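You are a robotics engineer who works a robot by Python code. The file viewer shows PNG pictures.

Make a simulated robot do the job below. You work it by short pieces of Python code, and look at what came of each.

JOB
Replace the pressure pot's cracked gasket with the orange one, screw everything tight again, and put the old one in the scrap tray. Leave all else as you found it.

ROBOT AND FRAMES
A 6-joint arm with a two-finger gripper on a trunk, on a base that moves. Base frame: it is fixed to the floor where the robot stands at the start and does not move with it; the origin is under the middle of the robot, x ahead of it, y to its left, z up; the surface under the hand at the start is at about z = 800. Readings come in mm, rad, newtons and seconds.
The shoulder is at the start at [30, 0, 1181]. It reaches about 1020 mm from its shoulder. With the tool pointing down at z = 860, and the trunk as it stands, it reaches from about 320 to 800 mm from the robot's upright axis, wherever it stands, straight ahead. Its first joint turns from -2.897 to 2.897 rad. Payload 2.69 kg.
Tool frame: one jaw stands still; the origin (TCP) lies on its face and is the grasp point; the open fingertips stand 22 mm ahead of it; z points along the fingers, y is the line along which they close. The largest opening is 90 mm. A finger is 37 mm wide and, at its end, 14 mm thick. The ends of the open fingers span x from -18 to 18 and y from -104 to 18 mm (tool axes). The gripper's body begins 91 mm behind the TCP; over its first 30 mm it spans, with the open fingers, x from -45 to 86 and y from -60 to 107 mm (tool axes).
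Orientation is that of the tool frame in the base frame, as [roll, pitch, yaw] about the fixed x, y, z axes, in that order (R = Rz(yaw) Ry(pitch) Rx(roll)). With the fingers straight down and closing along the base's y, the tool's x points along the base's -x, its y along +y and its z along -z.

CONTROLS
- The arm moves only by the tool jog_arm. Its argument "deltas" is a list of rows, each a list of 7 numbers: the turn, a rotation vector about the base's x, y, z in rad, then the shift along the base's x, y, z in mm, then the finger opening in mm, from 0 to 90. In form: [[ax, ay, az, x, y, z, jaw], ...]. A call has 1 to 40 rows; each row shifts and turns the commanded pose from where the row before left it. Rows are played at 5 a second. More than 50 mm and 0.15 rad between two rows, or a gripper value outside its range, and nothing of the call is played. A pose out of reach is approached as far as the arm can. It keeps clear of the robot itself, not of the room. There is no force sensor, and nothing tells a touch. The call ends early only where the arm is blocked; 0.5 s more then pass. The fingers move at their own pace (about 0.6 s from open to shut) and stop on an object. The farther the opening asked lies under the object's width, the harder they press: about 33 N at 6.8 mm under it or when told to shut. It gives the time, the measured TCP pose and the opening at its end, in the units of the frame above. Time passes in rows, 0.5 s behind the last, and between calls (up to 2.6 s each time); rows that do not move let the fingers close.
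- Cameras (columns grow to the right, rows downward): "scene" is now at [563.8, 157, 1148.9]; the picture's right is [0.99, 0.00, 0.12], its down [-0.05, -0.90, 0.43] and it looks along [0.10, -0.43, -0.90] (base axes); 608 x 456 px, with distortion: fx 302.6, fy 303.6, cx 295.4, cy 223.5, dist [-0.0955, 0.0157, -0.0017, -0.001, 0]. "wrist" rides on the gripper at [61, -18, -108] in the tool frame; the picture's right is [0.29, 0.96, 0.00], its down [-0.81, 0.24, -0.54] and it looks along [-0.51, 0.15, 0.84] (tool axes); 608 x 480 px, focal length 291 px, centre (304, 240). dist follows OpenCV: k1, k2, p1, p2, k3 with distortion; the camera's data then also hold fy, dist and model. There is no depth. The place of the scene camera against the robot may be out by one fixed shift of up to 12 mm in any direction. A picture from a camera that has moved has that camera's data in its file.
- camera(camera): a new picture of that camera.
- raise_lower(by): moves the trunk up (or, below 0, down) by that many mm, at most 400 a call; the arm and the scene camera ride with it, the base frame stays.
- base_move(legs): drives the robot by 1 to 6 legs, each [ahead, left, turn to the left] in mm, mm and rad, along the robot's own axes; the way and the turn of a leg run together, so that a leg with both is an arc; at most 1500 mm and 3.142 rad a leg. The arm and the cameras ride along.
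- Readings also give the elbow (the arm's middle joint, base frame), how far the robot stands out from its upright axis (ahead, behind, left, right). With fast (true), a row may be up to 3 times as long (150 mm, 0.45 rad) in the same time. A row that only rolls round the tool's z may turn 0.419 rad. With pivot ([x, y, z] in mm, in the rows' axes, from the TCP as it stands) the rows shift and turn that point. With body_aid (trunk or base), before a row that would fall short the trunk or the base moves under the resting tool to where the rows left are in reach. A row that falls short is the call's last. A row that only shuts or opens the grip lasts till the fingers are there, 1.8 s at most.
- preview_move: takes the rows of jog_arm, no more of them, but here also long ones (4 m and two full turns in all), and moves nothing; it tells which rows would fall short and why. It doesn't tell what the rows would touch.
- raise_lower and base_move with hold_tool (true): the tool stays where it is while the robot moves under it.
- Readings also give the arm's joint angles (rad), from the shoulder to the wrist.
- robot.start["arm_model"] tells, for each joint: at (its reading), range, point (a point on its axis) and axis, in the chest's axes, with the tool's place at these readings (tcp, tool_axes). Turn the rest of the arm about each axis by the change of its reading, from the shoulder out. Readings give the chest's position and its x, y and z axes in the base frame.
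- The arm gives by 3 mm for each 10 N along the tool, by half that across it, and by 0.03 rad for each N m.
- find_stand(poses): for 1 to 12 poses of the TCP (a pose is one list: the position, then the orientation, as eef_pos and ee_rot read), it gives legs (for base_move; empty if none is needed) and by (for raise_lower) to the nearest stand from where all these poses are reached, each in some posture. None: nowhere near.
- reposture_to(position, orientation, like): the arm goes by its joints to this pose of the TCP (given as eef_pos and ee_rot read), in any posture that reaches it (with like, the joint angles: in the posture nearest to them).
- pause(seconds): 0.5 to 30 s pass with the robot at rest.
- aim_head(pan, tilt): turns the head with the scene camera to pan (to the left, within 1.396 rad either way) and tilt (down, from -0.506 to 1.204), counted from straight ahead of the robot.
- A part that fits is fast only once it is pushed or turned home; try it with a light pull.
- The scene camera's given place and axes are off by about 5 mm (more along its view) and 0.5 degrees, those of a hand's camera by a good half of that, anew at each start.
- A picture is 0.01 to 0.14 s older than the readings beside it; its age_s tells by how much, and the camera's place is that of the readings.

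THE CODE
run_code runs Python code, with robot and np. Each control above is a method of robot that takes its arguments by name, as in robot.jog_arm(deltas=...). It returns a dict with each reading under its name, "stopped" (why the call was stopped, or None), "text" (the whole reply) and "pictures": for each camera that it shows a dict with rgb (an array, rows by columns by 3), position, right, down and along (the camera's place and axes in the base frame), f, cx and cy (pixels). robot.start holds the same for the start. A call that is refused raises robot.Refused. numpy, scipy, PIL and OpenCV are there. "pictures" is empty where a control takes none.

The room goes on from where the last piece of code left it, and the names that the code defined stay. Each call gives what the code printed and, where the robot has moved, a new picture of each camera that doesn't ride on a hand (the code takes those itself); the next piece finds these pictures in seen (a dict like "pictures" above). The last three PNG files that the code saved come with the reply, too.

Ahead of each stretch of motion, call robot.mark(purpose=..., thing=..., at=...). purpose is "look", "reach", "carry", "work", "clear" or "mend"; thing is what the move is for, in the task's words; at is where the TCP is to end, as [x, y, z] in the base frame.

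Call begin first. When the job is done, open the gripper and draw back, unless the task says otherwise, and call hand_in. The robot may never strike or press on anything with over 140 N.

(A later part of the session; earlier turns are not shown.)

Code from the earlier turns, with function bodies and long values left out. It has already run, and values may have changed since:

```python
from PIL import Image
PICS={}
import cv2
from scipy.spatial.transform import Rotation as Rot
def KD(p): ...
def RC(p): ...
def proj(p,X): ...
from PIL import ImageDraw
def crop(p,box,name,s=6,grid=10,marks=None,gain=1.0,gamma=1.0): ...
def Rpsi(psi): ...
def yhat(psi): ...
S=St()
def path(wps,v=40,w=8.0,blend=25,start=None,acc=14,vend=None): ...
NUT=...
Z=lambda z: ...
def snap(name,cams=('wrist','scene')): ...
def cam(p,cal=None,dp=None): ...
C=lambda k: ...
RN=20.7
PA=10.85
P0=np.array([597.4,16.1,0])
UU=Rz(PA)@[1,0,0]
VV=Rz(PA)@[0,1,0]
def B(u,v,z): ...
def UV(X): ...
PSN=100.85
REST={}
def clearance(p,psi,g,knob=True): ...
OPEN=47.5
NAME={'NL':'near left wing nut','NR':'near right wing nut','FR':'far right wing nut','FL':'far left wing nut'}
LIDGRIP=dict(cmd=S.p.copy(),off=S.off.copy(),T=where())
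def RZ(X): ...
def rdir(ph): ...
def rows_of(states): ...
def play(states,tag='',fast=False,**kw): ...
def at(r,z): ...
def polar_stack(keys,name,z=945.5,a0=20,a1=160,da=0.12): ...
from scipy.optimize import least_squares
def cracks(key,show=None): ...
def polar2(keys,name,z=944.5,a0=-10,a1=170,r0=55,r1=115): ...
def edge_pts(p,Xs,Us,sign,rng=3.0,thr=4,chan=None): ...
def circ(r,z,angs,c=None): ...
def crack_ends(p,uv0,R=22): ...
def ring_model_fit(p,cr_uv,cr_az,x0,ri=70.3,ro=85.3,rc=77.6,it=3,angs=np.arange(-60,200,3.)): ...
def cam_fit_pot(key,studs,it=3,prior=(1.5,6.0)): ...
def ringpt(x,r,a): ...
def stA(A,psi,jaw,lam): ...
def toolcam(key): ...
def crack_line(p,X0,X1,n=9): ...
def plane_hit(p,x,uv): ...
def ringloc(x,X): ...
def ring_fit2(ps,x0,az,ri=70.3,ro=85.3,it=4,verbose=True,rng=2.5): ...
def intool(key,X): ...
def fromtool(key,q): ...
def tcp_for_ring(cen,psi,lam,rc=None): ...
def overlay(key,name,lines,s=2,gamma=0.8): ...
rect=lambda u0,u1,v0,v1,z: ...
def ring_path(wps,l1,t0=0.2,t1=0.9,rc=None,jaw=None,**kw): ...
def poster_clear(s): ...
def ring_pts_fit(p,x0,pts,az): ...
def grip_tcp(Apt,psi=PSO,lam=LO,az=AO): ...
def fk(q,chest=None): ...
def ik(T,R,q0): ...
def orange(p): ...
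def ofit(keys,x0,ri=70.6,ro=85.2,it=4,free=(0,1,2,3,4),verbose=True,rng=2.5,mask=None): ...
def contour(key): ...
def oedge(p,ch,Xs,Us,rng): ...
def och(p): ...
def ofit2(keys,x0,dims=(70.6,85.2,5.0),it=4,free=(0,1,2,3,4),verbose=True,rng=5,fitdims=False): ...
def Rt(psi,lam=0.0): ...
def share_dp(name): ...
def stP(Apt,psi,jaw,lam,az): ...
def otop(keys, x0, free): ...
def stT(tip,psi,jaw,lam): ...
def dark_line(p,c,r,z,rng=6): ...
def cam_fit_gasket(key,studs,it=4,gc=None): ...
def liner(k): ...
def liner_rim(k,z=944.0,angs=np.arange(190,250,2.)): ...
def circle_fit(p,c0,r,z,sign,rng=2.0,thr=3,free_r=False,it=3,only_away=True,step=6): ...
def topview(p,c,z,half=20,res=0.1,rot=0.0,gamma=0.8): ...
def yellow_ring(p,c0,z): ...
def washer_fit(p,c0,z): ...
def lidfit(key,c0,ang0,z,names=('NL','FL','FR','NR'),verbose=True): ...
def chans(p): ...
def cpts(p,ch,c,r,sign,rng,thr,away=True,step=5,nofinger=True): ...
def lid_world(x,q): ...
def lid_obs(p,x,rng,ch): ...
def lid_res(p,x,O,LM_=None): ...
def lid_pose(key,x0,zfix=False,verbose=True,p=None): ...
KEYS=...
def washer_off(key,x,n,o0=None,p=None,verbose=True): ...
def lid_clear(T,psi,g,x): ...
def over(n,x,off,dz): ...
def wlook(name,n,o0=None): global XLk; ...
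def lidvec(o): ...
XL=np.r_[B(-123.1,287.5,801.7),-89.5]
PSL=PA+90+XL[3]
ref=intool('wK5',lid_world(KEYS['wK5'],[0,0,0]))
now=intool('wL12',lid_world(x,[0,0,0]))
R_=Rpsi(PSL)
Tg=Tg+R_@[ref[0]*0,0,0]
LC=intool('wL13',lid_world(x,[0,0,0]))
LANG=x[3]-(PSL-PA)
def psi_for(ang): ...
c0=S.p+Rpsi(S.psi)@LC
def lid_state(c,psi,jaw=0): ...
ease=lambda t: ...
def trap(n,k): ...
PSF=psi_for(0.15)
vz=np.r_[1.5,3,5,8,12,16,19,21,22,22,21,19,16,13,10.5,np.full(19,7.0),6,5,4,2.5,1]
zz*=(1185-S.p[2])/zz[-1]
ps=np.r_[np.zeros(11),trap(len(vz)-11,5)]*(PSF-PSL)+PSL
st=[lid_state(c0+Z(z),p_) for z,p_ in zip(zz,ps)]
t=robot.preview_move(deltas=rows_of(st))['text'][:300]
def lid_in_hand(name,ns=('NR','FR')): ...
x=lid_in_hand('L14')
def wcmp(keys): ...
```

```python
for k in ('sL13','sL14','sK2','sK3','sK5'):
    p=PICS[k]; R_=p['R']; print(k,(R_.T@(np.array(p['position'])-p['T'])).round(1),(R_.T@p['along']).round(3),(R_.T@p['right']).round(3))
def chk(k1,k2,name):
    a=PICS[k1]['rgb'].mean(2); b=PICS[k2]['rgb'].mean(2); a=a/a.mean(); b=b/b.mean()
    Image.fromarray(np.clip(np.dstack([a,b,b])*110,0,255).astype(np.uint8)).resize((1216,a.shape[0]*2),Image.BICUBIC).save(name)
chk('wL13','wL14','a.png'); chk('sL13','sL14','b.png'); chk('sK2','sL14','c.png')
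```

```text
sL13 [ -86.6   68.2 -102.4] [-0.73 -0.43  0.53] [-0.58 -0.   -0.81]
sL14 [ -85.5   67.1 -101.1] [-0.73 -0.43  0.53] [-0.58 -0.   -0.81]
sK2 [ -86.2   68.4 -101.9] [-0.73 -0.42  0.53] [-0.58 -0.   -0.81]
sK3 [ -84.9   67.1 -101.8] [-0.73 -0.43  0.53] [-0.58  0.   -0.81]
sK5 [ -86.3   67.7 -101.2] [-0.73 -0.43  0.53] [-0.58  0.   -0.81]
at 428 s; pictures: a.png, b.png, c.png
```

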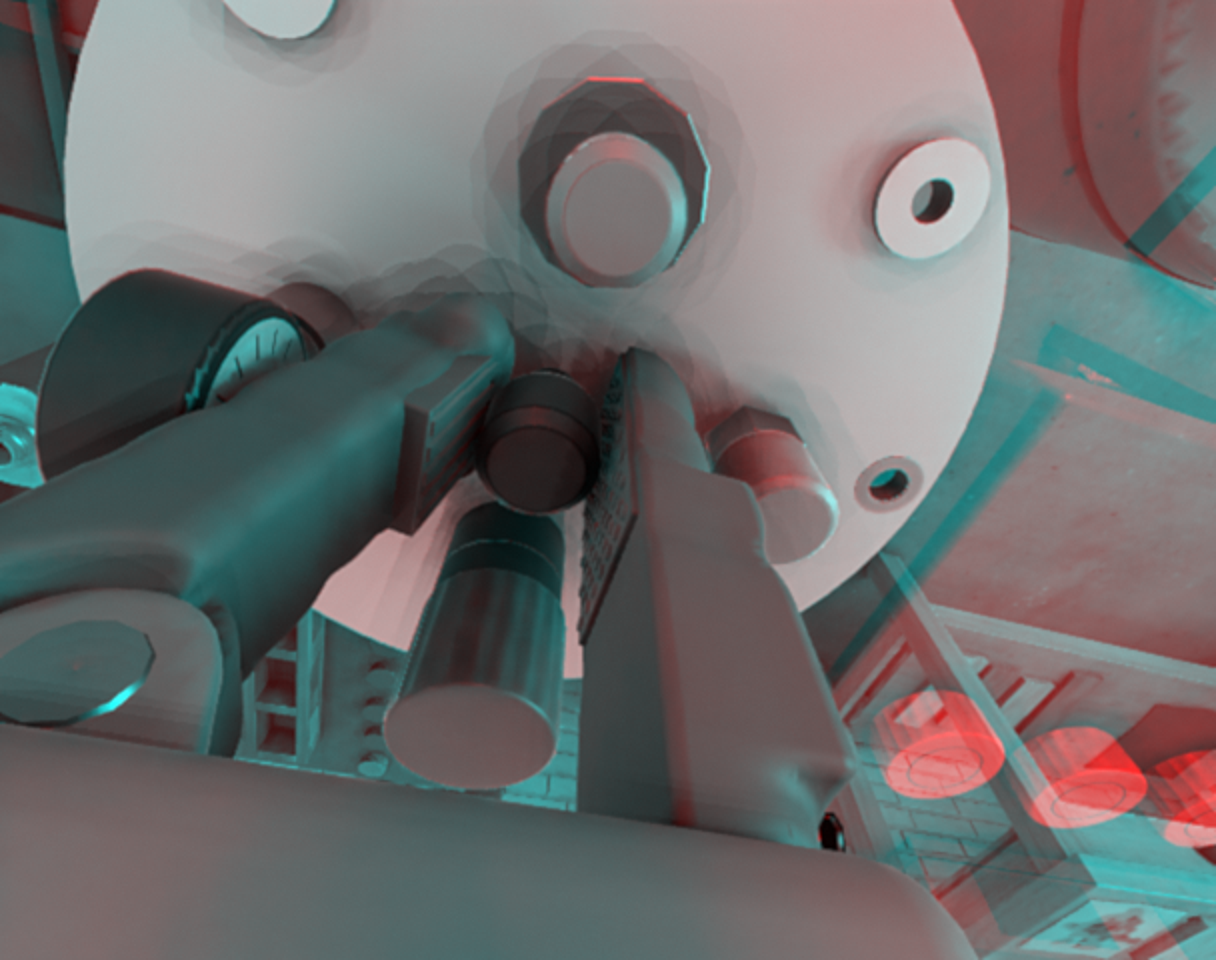

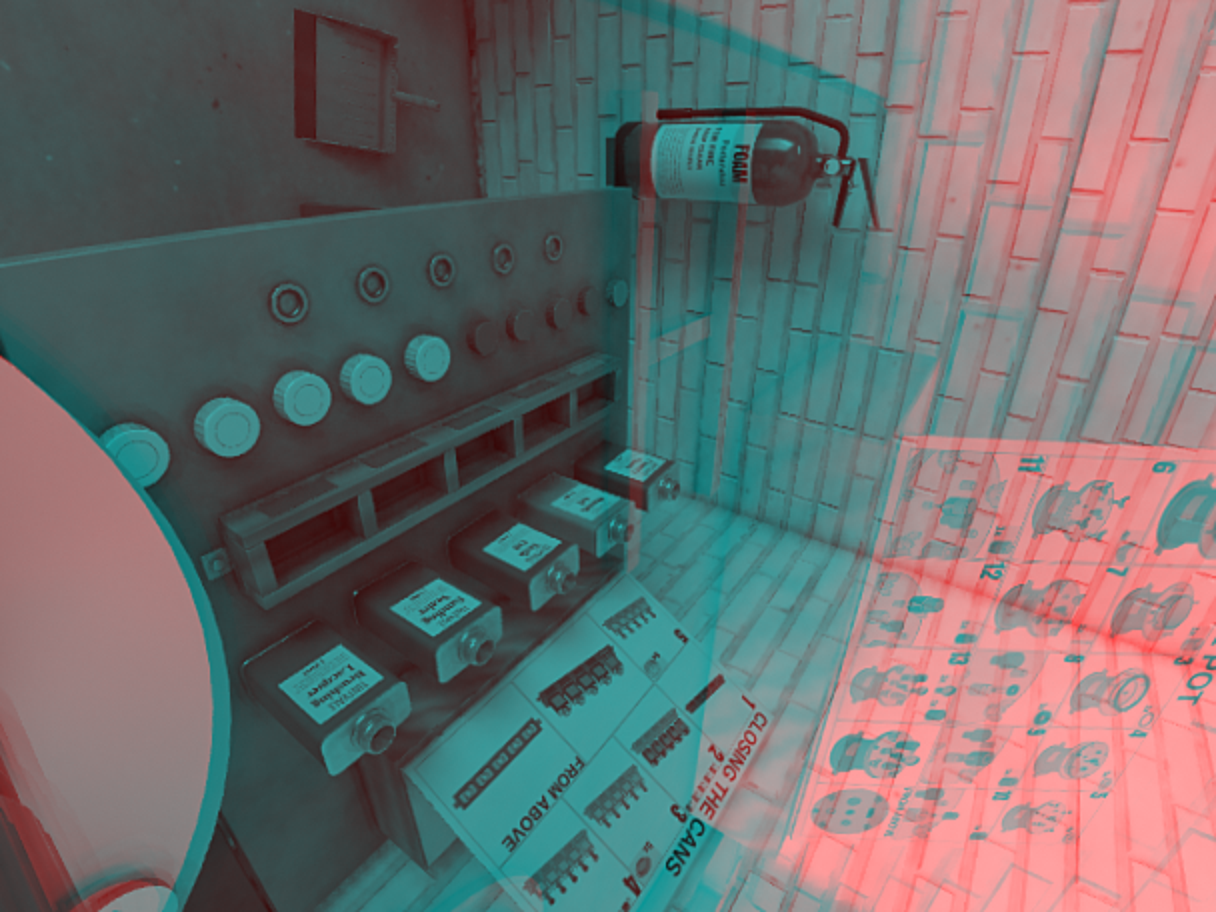

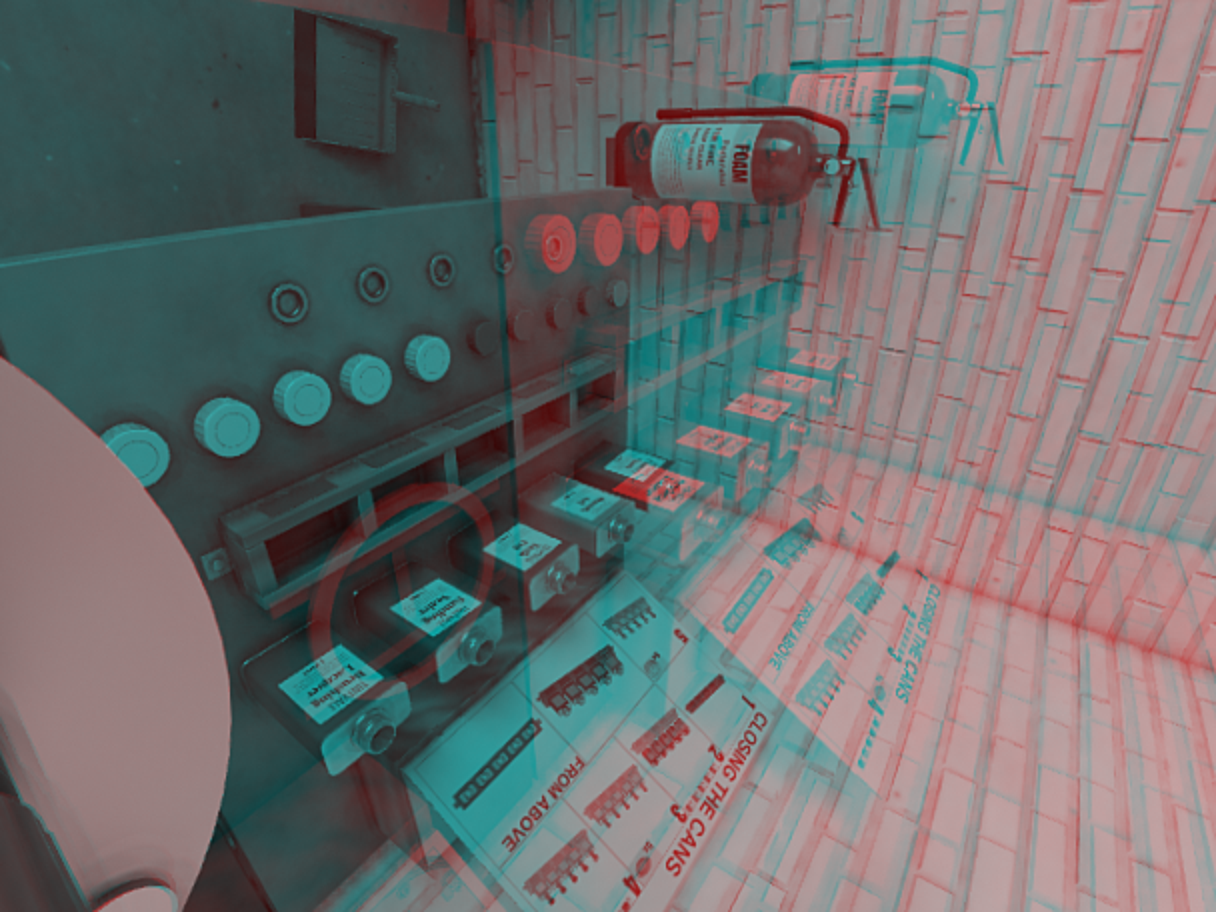

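```python
c0=S.p+Rpsi(S.psi)@LC; c1=B(0,0,993.5)
N=40; h=np.r_[trap(29,5),np.ones(N-29)]; vv=np.r_[np.zeros(N-17),trap(17,6)]
cm=B(0,5,0); k2=np.r_[np.zeros(N-9),trap(9,4)]
st=[lid_state(np.r_[(c0+(cm-c0)*a+(c1-cm)*c)[:2],c0[2]+(c1[2]-c0[2])*b],PSF) for a,b,c in zip(h,vv,k2)]
print([UV(s[0]+Rpsi(PSF)@LC).round(0).tolist() for s in st][20:])
t=robot.preview_move(deltas=rows_of(st))['text'][:300]; print(t)
if t.startswith('every'):
    play(st,'over pot'); snap('L15'); x15=lid_in_hand('L15'); wcmp(['L14','L15'])
    Image.fromarray(PICS['wL15']['rgb']).resize((1216,960),Image.BICUBIC).save('b.png')
```

```text
[[-28.0, 70.0, 1157.0], [-23.0, 58.0, 1157.0], [-18.0, 46.0, 1157.0], [-13.0, 35.0, 1157.0], [-8.0, 23.0, 1155.0], [-4.0, 14.0, 1149.0], [-1.0, 8.0, 1140.0], [-0.0, 5.0, 1127.0], [-0.0, 5.0, 1113.0], [-0.0, 5.0, 1098.0], [-0.0, 5.0, 1083.0], [-0.0, 5.0, 1068.0], [-0.0, 5.0, 1053.0], [-0.0, 4.0, 1038.0], [-0.0, 3.0, 1024.0], [-0.0, 2.0, 1011.0], [-0.0, 1.0, 1002.0], [0.0, 0.0, 996.0], [0.0, 0.0, 994.0], [-0.0, -0.0, 994.0]]
every row is in reach
over pot t=436.2 cmd=[ 584.81   13.32 1021.2 ] psi=100.8 | meas=[ 585.3   13.  1022.3] d=[ 0.49 -0.32  1.1 ] dpsi=0.18 lean=[-0.07 -0.13] gap=22.9 q7=-1.646 stop=None
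  snap L15 T [ 585.82   14.01 1021.43] d [1.01 0.69 0.23] lean [ 0.12 -0.1 ]
wL15 [  1.26   0.66 993.75] 0.17 [('edge', 65, 0.14), ('guide', 60, 0.06), ('red', 34, 0.17), ('knob', 22, 0.35), ('yel', 21, 0.46)]
  lid in tool [ -0.61 -12.98  27.71] ang -89.74
   wL15 NR off [-0.08  0.45] |0.45| [(36, 0.07), (30, 0.05)]
   wL15 FR off [-0.85 -0.7 ] |1.10| [(8, 0.02)]
at 436 s; pictures: scene, a.png, b.png
```

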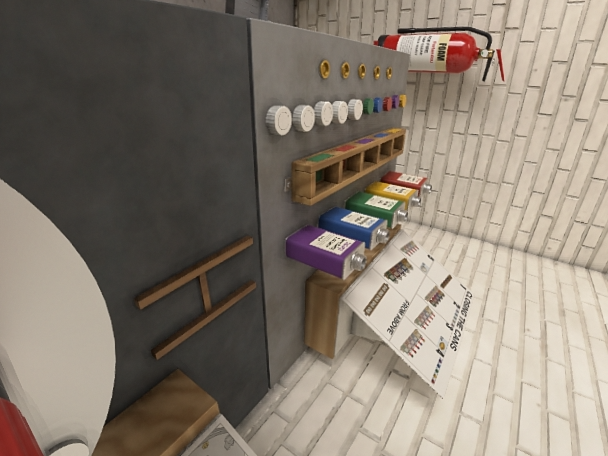

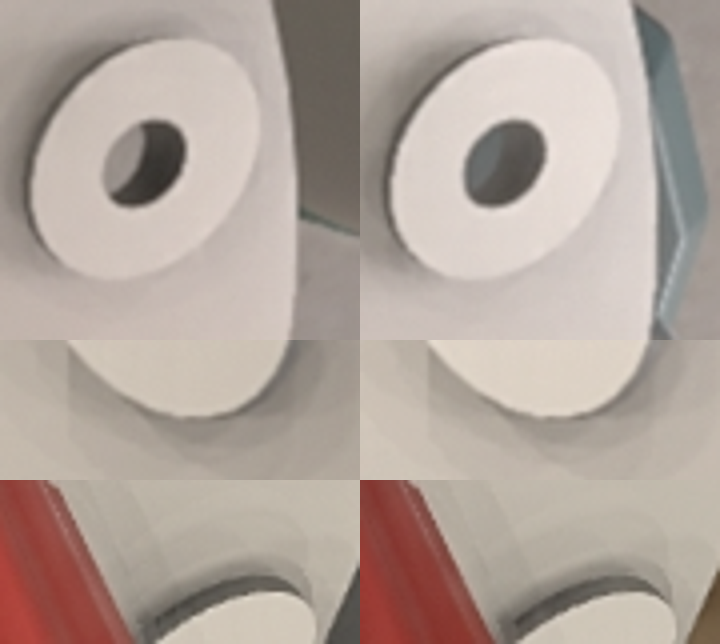

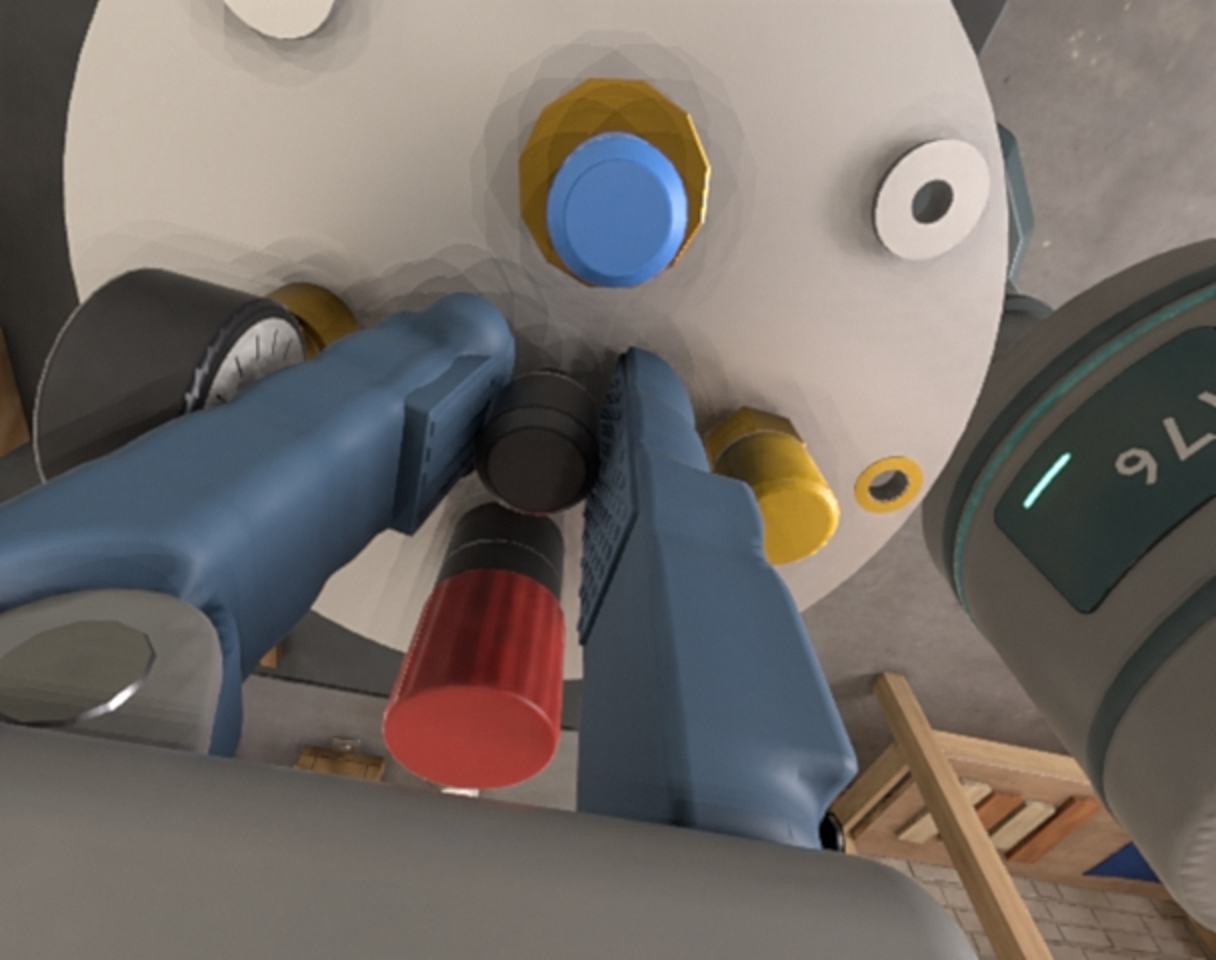

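```python
def gray8(k): return cv2.cvtColor(PICS[k]['rgb'],cv2.COLOR_RGB2GRAY)
def norm8(k):
    g=gray8(k).astype(np.float32); m=cv2.GaussianBlur(g,(0,0),12); return np.clip(128+90*(g-m)/(m*0.5+12),0,255).astype(np.uint8)
def tracks(ref,others,mask,n=500):
    g0=norm8(ref); pts=cv2.goodFeaturesToTrack(g0,n,0.03,6,mask=mask,blockSize=5); T={ref:pts[:,0]}
    for k in others:
        g=norm8(k); lk=dict(winSize=(15,15),maxLevel=3,criteria=(3,50,0.003))
        q,s_,_=cv2.calcOpticalFlowPyrLK(g0,g,pts,None,**lk); b,s2,_=cv2.calcOpticalFlowPyrLK(g,g0,q,None,**lk)
        ok=(s_[:,0]>0)&(s2[:,0]>0)&(np.linalg.norm(b-pts,axis=2)[:,0]<0.25); q=q[:,0].copy(); q[~ok]=np.nan; T[k]=q
    return T
mask=np.full((456,608),255,np.uint8); mask[150:,:135]=0; mask[:8]=0;mask[-8:]=0;mask[:,:8]=0;mask[:,-8:]=0
cv2.fillPoly(mask,[np.array([[140,290],[190,240],[240,228],[262,250],[255,310],[205,355],[150,365]])],0)
print([k for k in PICS if k.startswith('sK')])
TR=tracks('sL15',['sK2','sK1','sK0'],mask)
print({k:int(np.isfinite(v[:,0]).sum()) for k,v in TR.items()})
p=C('sL15'); im=Image.fromarray(PICS['sL15']['rgb']).resize((1216,912)); d=ImageDraw.Draw(im)
for a,b in zip(TR['sL15'],TR['sK1']):
    if np.isfinite(b[0]): d.line([tuple(a*2),tuple(b*2)],fill=(0,255,0)); d.ellipse([a[0]*2-1,a[1]*2-1,a[0]*2+1,a[1]*2+1],fill=(255,0,0))
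im.save('a.png')
```

```text
['sK0', 'sK1', 'sK2', 'sK3', 'sK4', 'sK5', 'sK6', 'sK7']
{'sL15': 420, 'sK2': 414, 'sK1': 401, 'sK0': 379}
at 436 s; pictures: a.png
```

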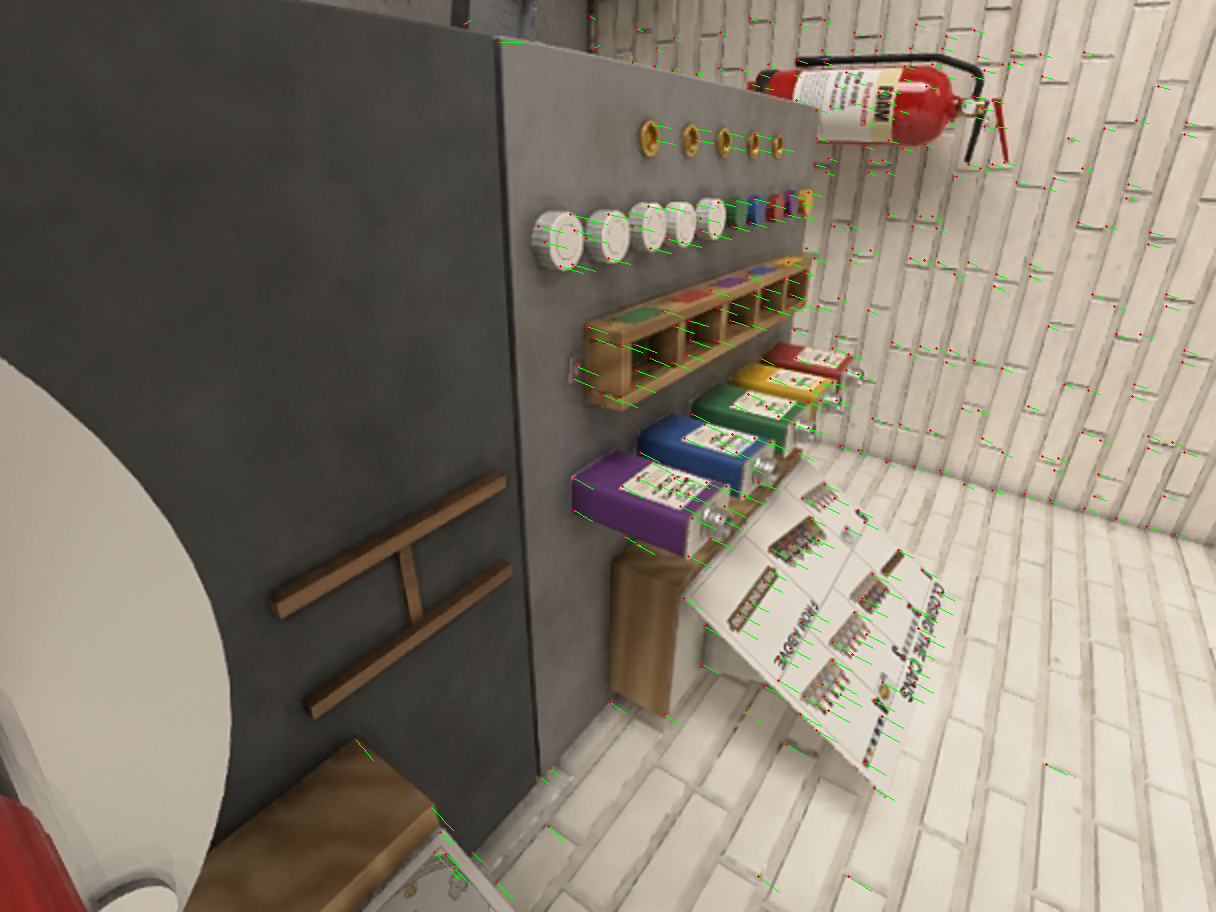

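```python
def rays(p,uv):
    K,D=KD(p); q=cv2.undistortPoints(np.array(uv,float).reshape(-1,1,2),K,D).reshape(-1,2); return np.c_[q,np.ones(len(q))]
def rel_pose(new,refs=('sK0','sK1','sK2'),extra=()):
    keys=[new]+list(refs)+list(extra); T=tracks(new,keys[1:],mask); ok=np.all([np.isfinite(T[k][:,0]) for k in keys],0)
    ps=[cam(PICS[k],dp=np.zeros(6)) for k in keys]; Q=[rays(p,T[k][ok]) for p,k in zip(ps,keys)]; n=len(keys)
    def poses(y):
        y=y.reshape(n,6); return [(p['position']+d[:3],Rot.from_rotvec(d[3:]/1000).as_matrix()@RC(p).T) for p,d in zip(ps,y)]
    def f(y):
        Pz=poses(y); o0,R0=Pz[1]; d0=Q[1]@R0.T; As=[];Bs=[]
        for i in range(n):
            if i==1: continue
            o,R_=Pz[i]; a=d0@R_; b=(o0-o)@R_   # point = a + rho*b
            As.append(a[:,:2]-Q[i][:,:2]*a[:,2:]); Bs.append(b[:2]-Q[i][:,:2]*b[2])
        A=np.hstack(As);Bm=np.hstack(Bs); rho=-(A*Bm).sum(1)/(Bm*Bm).sum(1); r=(A+rho[:,None]*Bm)*300
        y=y.reshape(n,6); return np.r_[r.ravel()/0.15,(y[:,:3]/0.7).ravel()*0.8,(y[:,3:]/4).ravel()*0.8]
    o=least_squares(f,np.zeros(6*n),loss='soft_l1',f_scale=1.0); Pz=poses(o.x); out={}
    # carry each camera's correction over to its tool pose, using one common tool-in-camera
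    for k,p,(oo,RR) in zip(keys,ps,Pz): out[k]=(oo,RR)
    print('n',ok.sum(),'res px',(np.median(np.abs(o.fun[:-6*n]))*0.15).round(3)); return out
def lid_from_scene(out):
    tic=np.mean([RC(cam(PICS[k],dp=np.zeros(6)))@(PICS[k]['T']-cam(PICS[k],dp=np.zeros(6))['position']) for k in out],0)
    Ric=Rot.from_matrix([RC(cam(PICS[k],dp=np.zeros(6)))@PICS[k]['R'] for k in out]).mean().as_matrix(); res={}
    for k,(o,R_) in out.items():
        T=o+R_@tic; Rtool=R_@Ric; w='w'+k[1:]; P=PICS[w]
        x,_=lid_pose(w,np.r_[P['T']+P['R']@LC,0.2],verbose=False); lc=intool(w,lid_world(x,[0,0,0])); ld=P['R'].T@rdir(x[3])
        c=T+Rtool@lc; e=Rtool@ld; res[k]=np.r_[UV(c),np.degrees(np.arctan2(e@VV,e@UU))]
        print(k,'lid',res[k].round(2),'lean',np.degrees([Rtool[:,2]@UU,Rtool[:,2]@VV]).round(2),'in tool',lc.round(2))
    return res
res=lid_from_scene(rel_pose('sL15'))
chk('sK1','sL15','b.png')
```

```text
n 376 res px 0.057
sL15 lid [  1.24   0.22 993.72   0.17] lean [ 0.13 -0.09] in tool [ -0.61 -12.98  27.7 ]
sK0 lid [  0.33   0.92 957.01   0.19] lean [ 0.13 -0.01] in tool [ -0.72 -12.75  27.64]
sK1 lid [ -0.26   0.78 969.15  -0.02] lean [-0.09  0.03] in tool [ -0.71 -12.49  27.56]
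sK2 lid [  0.6    1.86 998.95   0.  ] lean [-0.12  0.01] in tool [ -0.63 -12.57  27.6 ]
at 436 s; pictures: b.png
```

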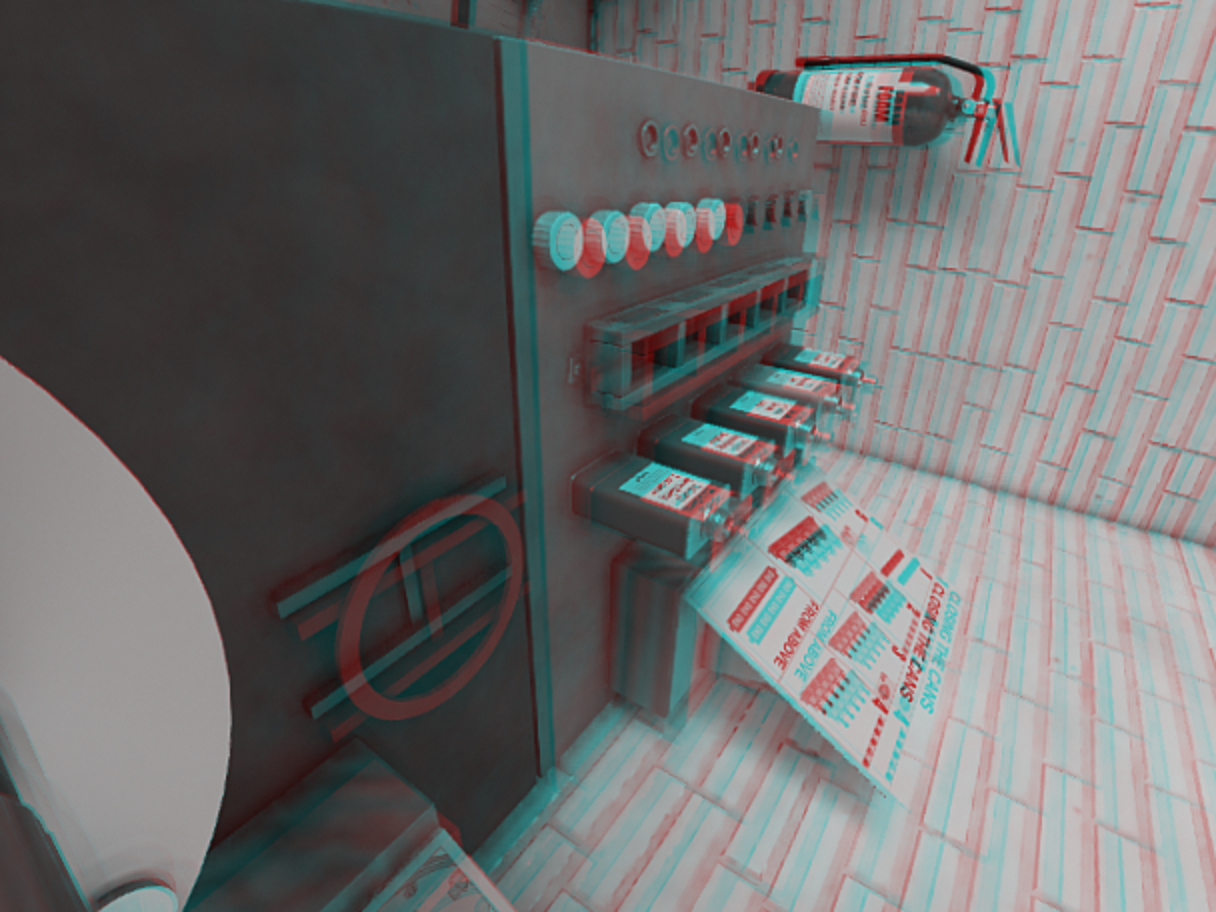

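```python
d=UU*-1.25+VV*0.7
play([(S.p+d*0.5-Z(1.5),PSF,0),(S.p+d-Z(3.0),PSF,0),(S.p+d-Z(3.6),PSF,0)],'align'); snap('L16')
res=lid_from_scene(rel_pose('sL16',extra=('sL15',)))
```

```text
align t=437.1 cmd=[ 583.46   13.77 1017.6 ] psi=100.8 | meas=[ 583.    14.2 1018. ] d=[-0.46  0.43  0.4 ] dpsi=0.18 lean=[-0.07 -0.13] gap=22.9 q7=-1.642 stop=None
  snap L16 T [ 585.58   15.92 1017.73] d [2.13 2.15 0.13] lean [ 0.1  -0.02]
n 382 res px 0.057
sL16 lid [  0.26   2.13 989.91   0.2 ] lean [ 0.12 -0.08] in tool [ -0.67 -12.98  27.71]
sK0 lid [  0.62   1.04 957.01   0.21] lean [0.11 0.01] in tool [ -0.72 -12.75  27.64]
sK1 lid [  0.05   0.9  969.21  -0.  ] lean [-0.1   0.04] in tool [ -0.71 -12.49  27.56]
sK2 lid [  0.87   2.04 998.94   0.02] lean [-0.12  0.03] in tool [ -0.63 -12.57  27.6 ]
sL15 lid [  1.47   0.39 993.79   0.18] lean [ 0.13 -0.08] in tool [ -0.61 -12.98  27.7 ]
at 437 s; pictures: scene
```

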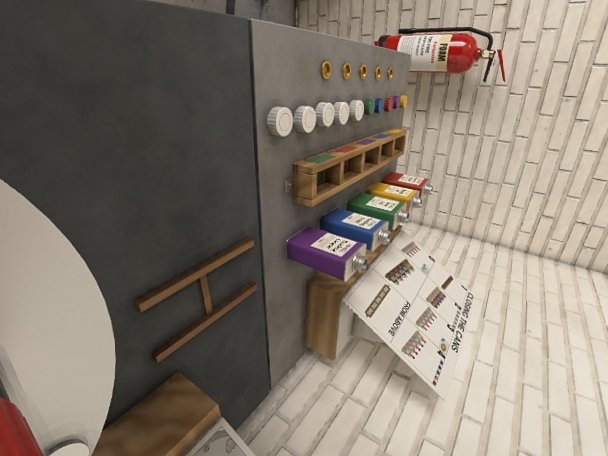

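```python
d=VV*-0.7
play([(S.p+d-Z(0.6),PSF,0),(S.p+d-Z(1.4),PSF,0)],'align'); snap('L17')
res=lid_from_scene(rel_pose('sL17',extra=('sL16',)))
wcmp(['L16','L17'])
```

```text
align t=437.7 cmd=[ 583.59   13.08 1016.2 ] psi=100.8 | meas=[ 584.3   13.9 1016.5] d=[0.71 0.82 0.3 ] dpsi=0.18 lean=[-0.07 -0.13] gap=22.9 q7=-1.646 stop=None
  snap L17 T [ 584.5    13.82 1016.32] d [0.92 0.74 0.12] lean [0.16 0.01]
n 398 res px 0.056
sL17 lid [  0.42   0.8  988.86   0.26] lean [ 0.14 -0.05] in tool [ -0.71 -13.04  27.71]
sK0 lid [  0.55   0.98 956.99   0.21] lean [0.13 0.02] in tool [ -0.72 -12.75  27.64]
sK1 lid [ -0.     0.84 969.17  -0.  ] lean [-0.08  0.06] in tool [ -0.71 -12.49  27.56]
sK2 lid [  0.9    2.01 998.94   0.02] lean [-0.11  0.04] in tool [ -0.63 -12.57  27.6 ]
sL16 lid [  0.15   2.1  989.8    0.2 ] lean [ 0.14 -0.05] in tool [ -0.67 -12.98  27.71]
at 438 s; pictures: scene, a.png
```

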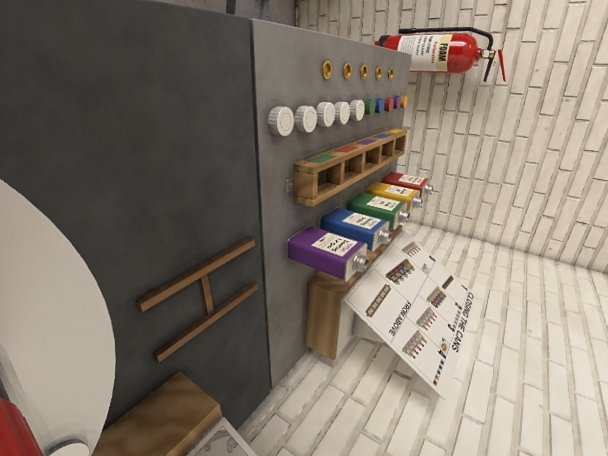

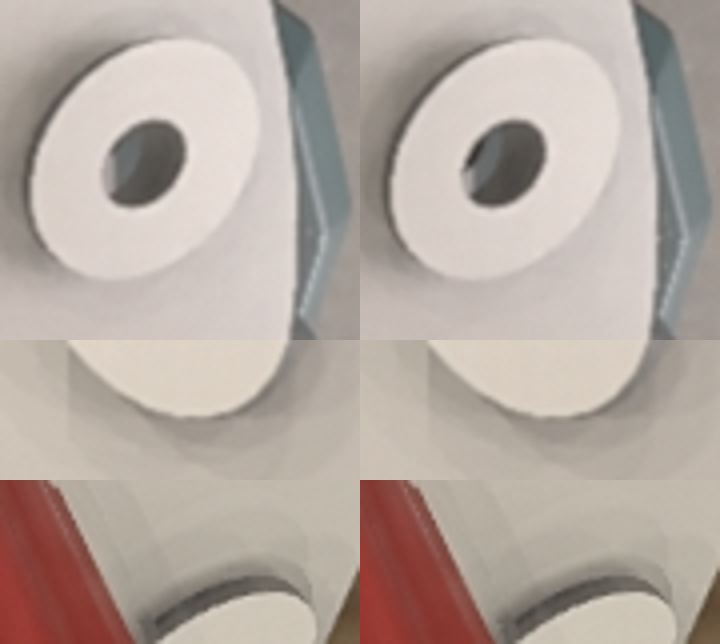

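```python
p0=S.p.copy()
play([(p0-Z(z),PSF,0) for z in (1,2.3,3.8,5.3,6.8,8.3,9.8,11)],'onto studs'); snap('L18')
res=lid_from_scene(rel_pose('sL18',extra=('sL17',)))
wcmp(['L17','L18'])
```

```text
onto studs t=439.6 cmd=[ 583.59   13.08 1005.2 ] psi=100.8 | meas=[ 585.3   13.4 1006.1] d=[1.71 0.32 0.9 ] dpsi=0.29 lean=[-0.07 -0.13] gap=22.9 q7=-1.644 stop=None
  snap L18 T [ 584.8    14.   1005.26] d [1.21 0.92 0.06] lean [ 0.17 -0.05]
n 413 res px 0.06
sL18 lid [  0.07   0.92 977.76   0.24] lean [ 0.15 -0.07] in tool [ -0.64 -13.03  27.71]
sK0 lid [  0.28   0.83 956.89   0.18] lean [0.15 0.03] in tool [ -0.72 -12.75  27.64]
sK1 lid [ -0.25   0.67 969.07  -0.03] lean [-0.06  0.06] in tool [ -0.71 -12.49  27.56]
sK2 lid [  0.66   1.86 998.86   0.  ] lean [-0.1   0.02] in tool [ -0.63 -12.57  27.6 ]
sL17 lid [  0.24   0.63 988.74   0.24] lean [ 0.15 -0.06] in tool [ -0.71 -13.04  27.71]
at 440 s; pictures: scene, a.png
```

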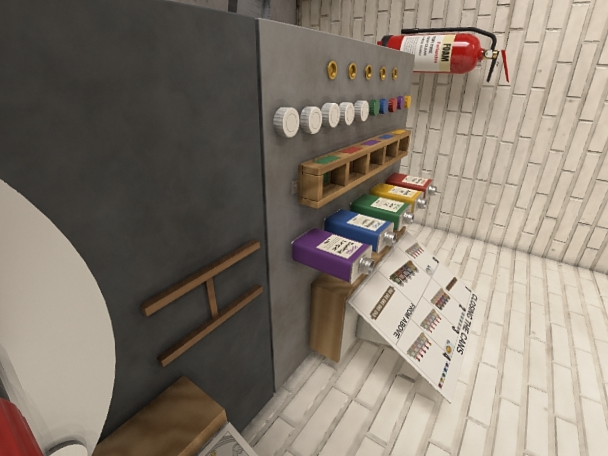

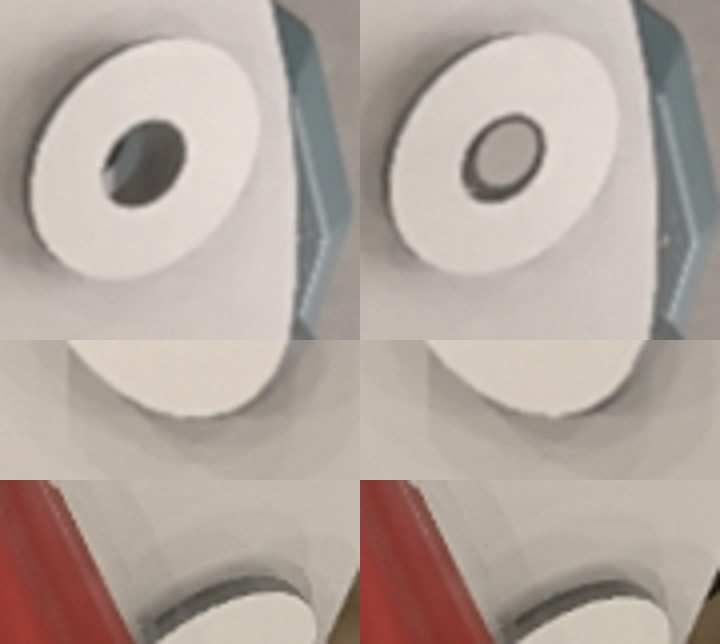

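```python
robot.mark(purpose='look',thing='washer on the lid',at=[float(v) for v in S.p])
r=robot.aim_head(pan=-0.72,tilt=0.443); S.last=r
snap('L19'); Image.fromarray(PICS['sL19']['rgb']).resize((1216,912),Image.BICUBIC).save('a.png')
uv=proj(C('sL19'),np.r_[NUT['NL'][:2],979.5]); print(uv); crop(PICS['sL19'],(max(0,uv[0]-60),uv[1]-60,max(0,uv[0]-60)+130,uv[1]+60),'b.png',s=6,grid=0)
```

```text
snap L19 T [ 584.72   13.9  1005.15] d [ 1.13  0.81 -0.05] lean [ 0.17 -0.06]
[ 52.23 158.05]
at 441 s; pictures: scene, a.png, b.png
```

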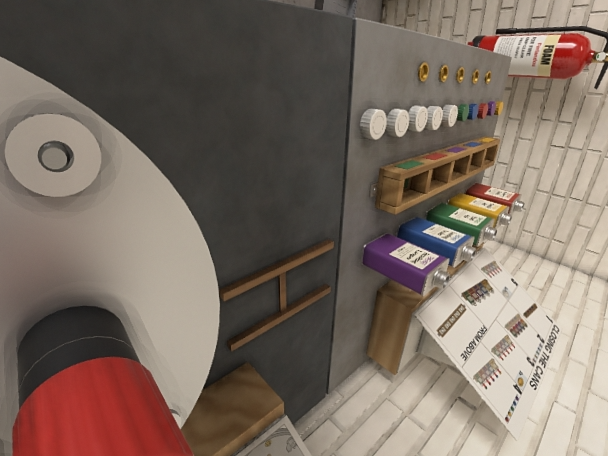

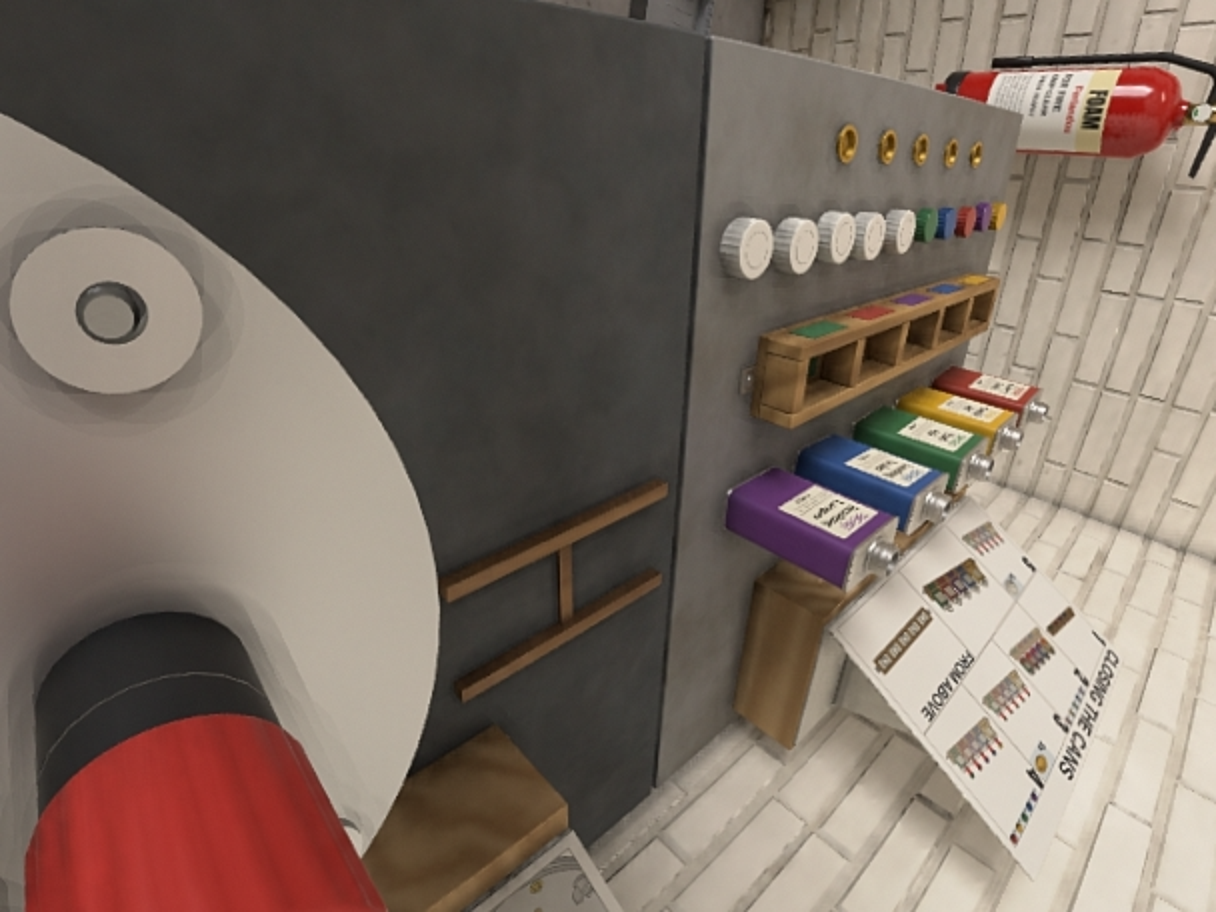

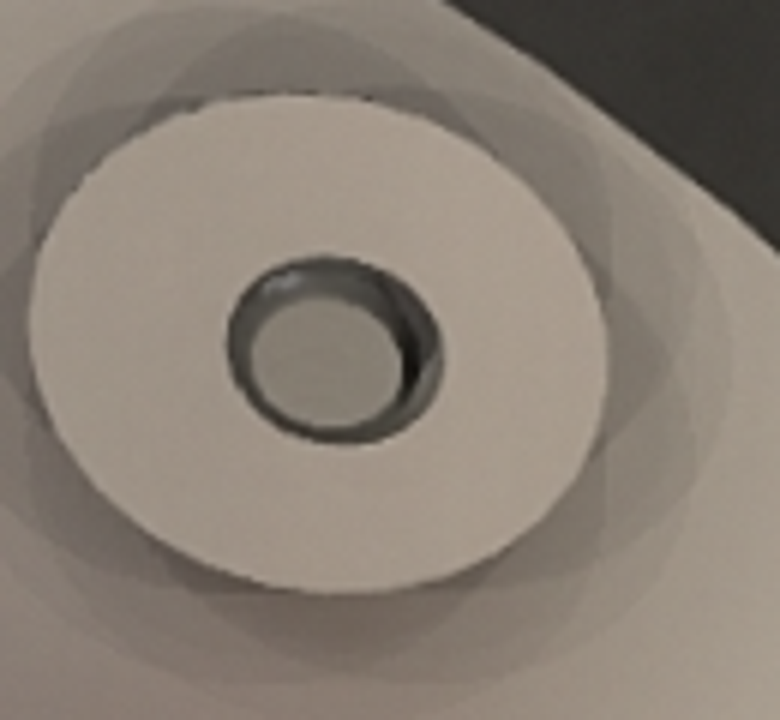

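```python
p0=S.p.copy(); robot.mark(purpose='carry',thing='lid',at=[float(v) for v in p0-Z(21)])
play([(p0-Z(z),PSF,0) for z in (1.5,3.5,6.5,10,13.5,16.5,19,21,23.5,26,27.5)],'seat lid'); snap('L20')
print(PICS['wK0']['T'],LIDGRIP)
Image.fromarray(PICS['wL20']['rgb']).resize((1216,960),Image.BICUBIC).save('a.png')
chk('wK0','wL20','b.png')
```

```text
seat lid t=443.1 cmd=[583.59  13.08 977.7 ] psi=100.8 | meas=[583.   15.3 984.5] d=[-0.59  2.22  6.8 ] dpsi=0.18 lean=[ 0.04 -0.11] gap=22.9 q7=-1.642 stop=None
  snap L20 T [584.35  14.03 983.92] d [0.76 0.95 6.21] lean [0.19 0.01]
[585.66  14.22 985.54] {'cmd': array([585.71,  13.94, 983.  ]), 'off': array([ 0.3 , -3.56,  4.39]), 'T': array([585.28,  14.41, 984.37])}
at 443 s; pictures: scene, a.png, b.png
```

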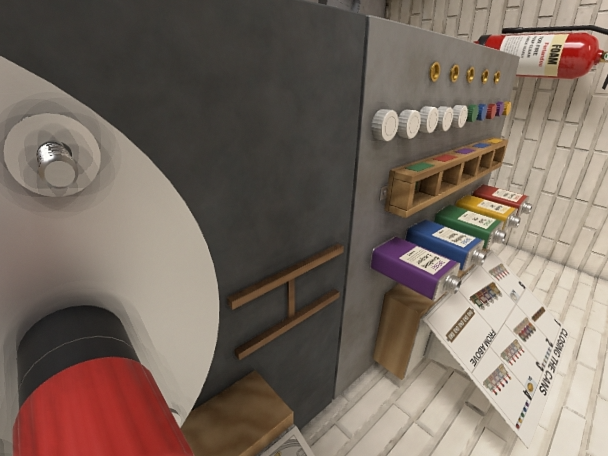

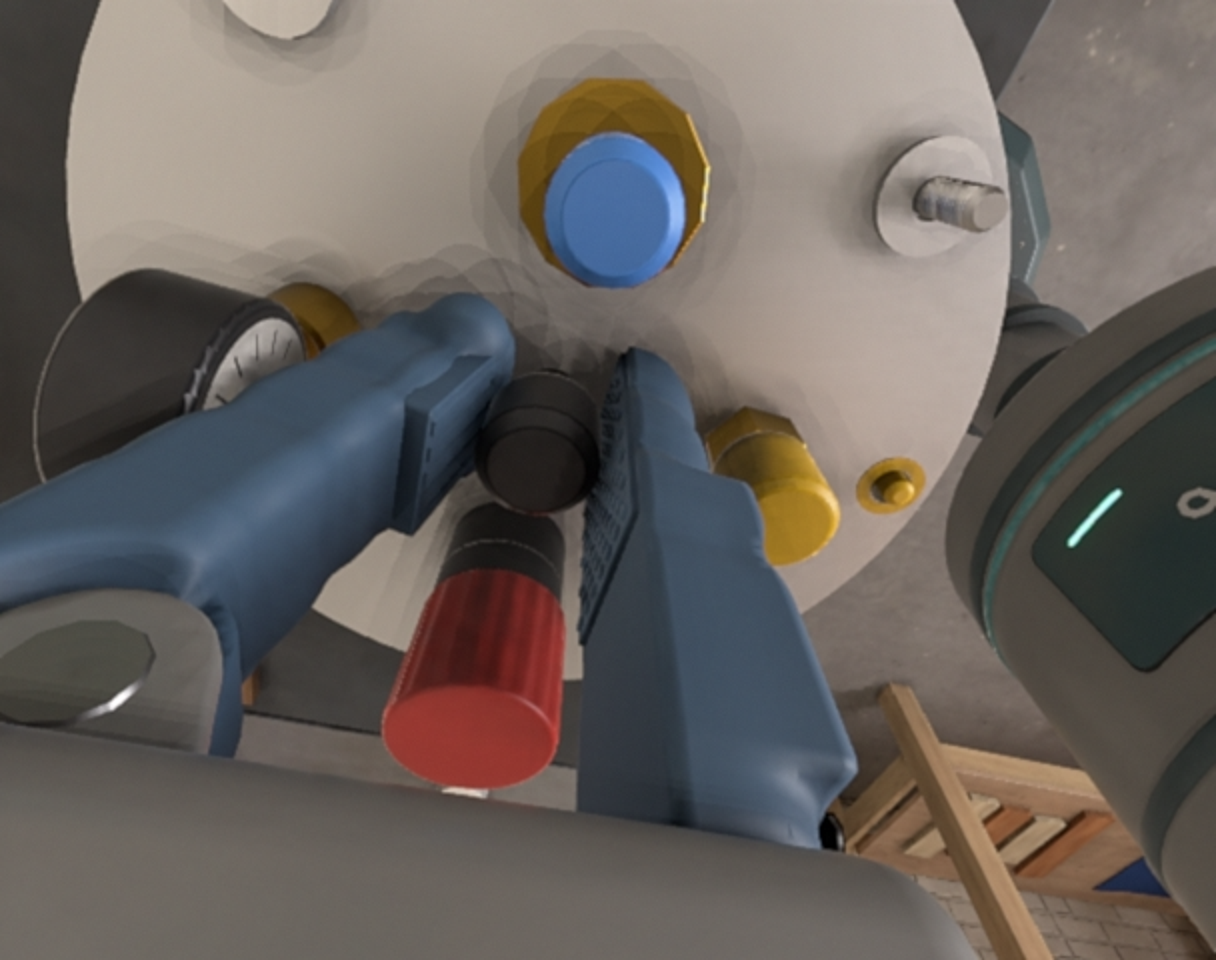

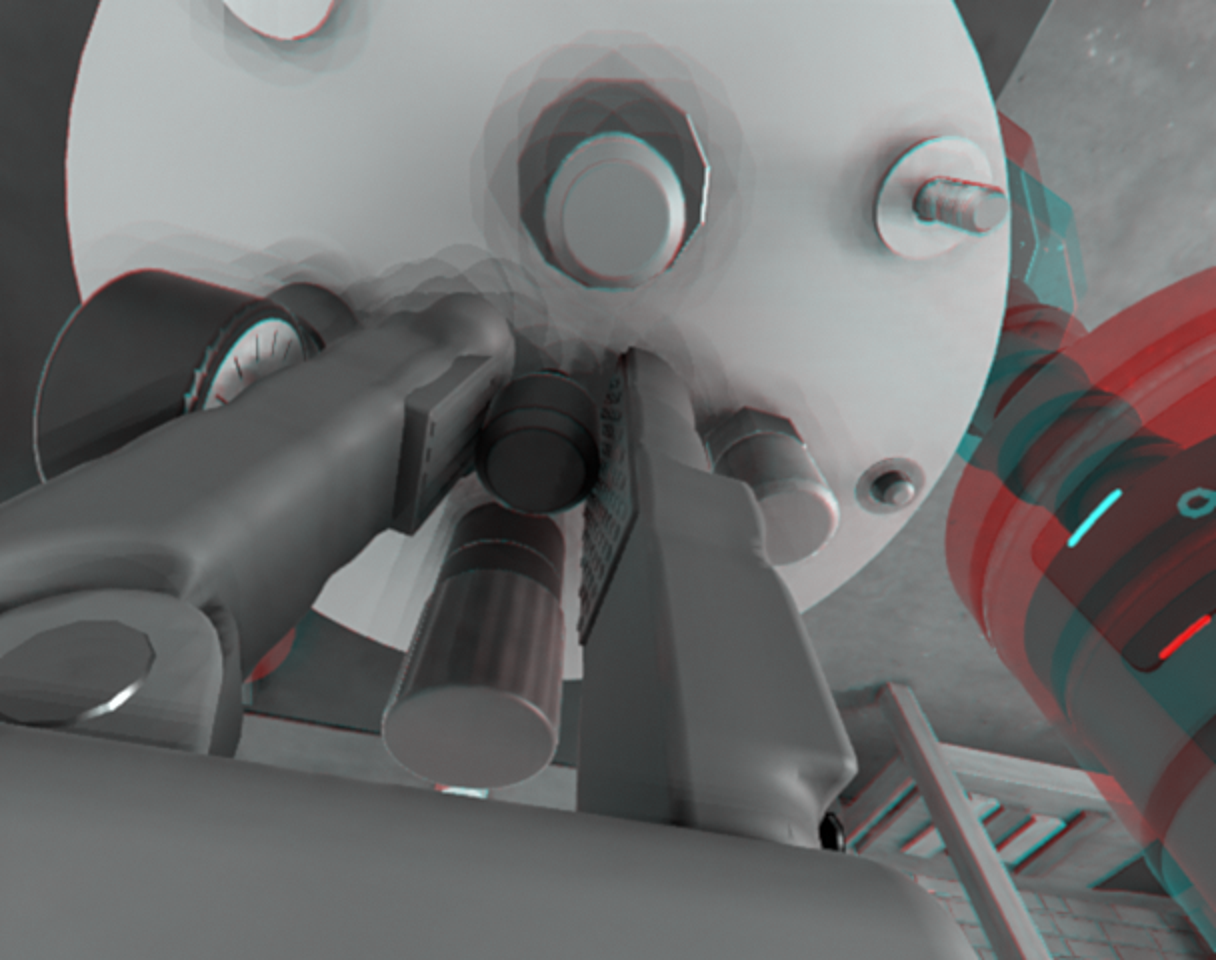

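```python
S.lam=0.0
robot.mark(purpose='clear',thing='lid',at=[float(v) for v in S.p*[1,1,0]+Z(1062)])
p0=S.p*[1,1,0]; yh=yhat(PSF)
ZB=821.9
def hover_of(n): return REST[n]*[1,1,0]+yhat(PSN)*(RN+3.2)+Z(ZB+27)
st=[(p0+Z(982),PSF,0),(p0+Z(984.5),PSF,27),(p0+yh*2.5+Z(987),PSF,31)]
H=hover_of('NR')
st+=path([(p0+yh*2.5+Z(1066),PSF,31,24),(B(-85,-185,1062),PSN,44),(H+Z(70),PSN,OPEN+1),(H,PSN,OPEN+1,25)],start=st[-1],v=45,w=8.4,blend=32)
print(len(st),[clearance(*s) for s in st[:14]])
t=robot.preview_move(deltas=rows_of(st))['text'][:200]; print(t)
play(st[:3],'let go lid') if False else None
robot.mark(purpose='reach',thing=NAME['NR'],at=[float(v) for v in H-Z(27)])
play(st,'to nut NR'); snap('N0',('wrist',))
def nutview(k,n,z=803.5,c=None):
    p=C(k); c=REST[n] if c is None else c; uv=proj(p,np.r_[c[:2],z])
    a=crop(p,(uv[0]-70,uv[1]-60,uv[0]+70,uv[1]+60),None,s=6,grid=10,gamma=0.8); b=Image.fromarray(p['rgb']).resize((912,720),Image.BICUBIC)
    Image.fromarray(np.hstack([a.resize((840,720)),b])).save('a.png')
nutview('wN0','NR')
crop(PICS['wNRub5'],(170,130,350,280),'b.png',s=6,grid=10,gamma=0.8)
```

```text
18 [(12.8, 'gauge'), (4.0, 'gauge'), (5.0, 'gauge'), (6.1, 'gauge'), (7.6, 'gauge'), (13.7, 'gauge'), (26.2, 'blue'), (25.1, 'blue'), (38.8, 'blue'), (76.4, 'blue'), (113.8, 'blue'), (132.9, 'gland'), (155.6, 'gland'), (179.0, 'gland')]
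every row is in reach
to nut NR t=448.3 cmd=[ 545.02 -272.99  848.9 ] psi=100.8 | meas=[ 542.7 -273.5  847.4] d=[-2.32 -0.51 -1.5 ] dpsi=0.08 lean=[-0.21  0.02] gap=48.2 q7=-2.313 stop=None
  snap N0 T [ 544.61 -273.12  848.32] d [-0.41 -0.13 -0.58] lean [-0.14  0.04]
at 448 s; pictures: scene, a.png, b.png
```

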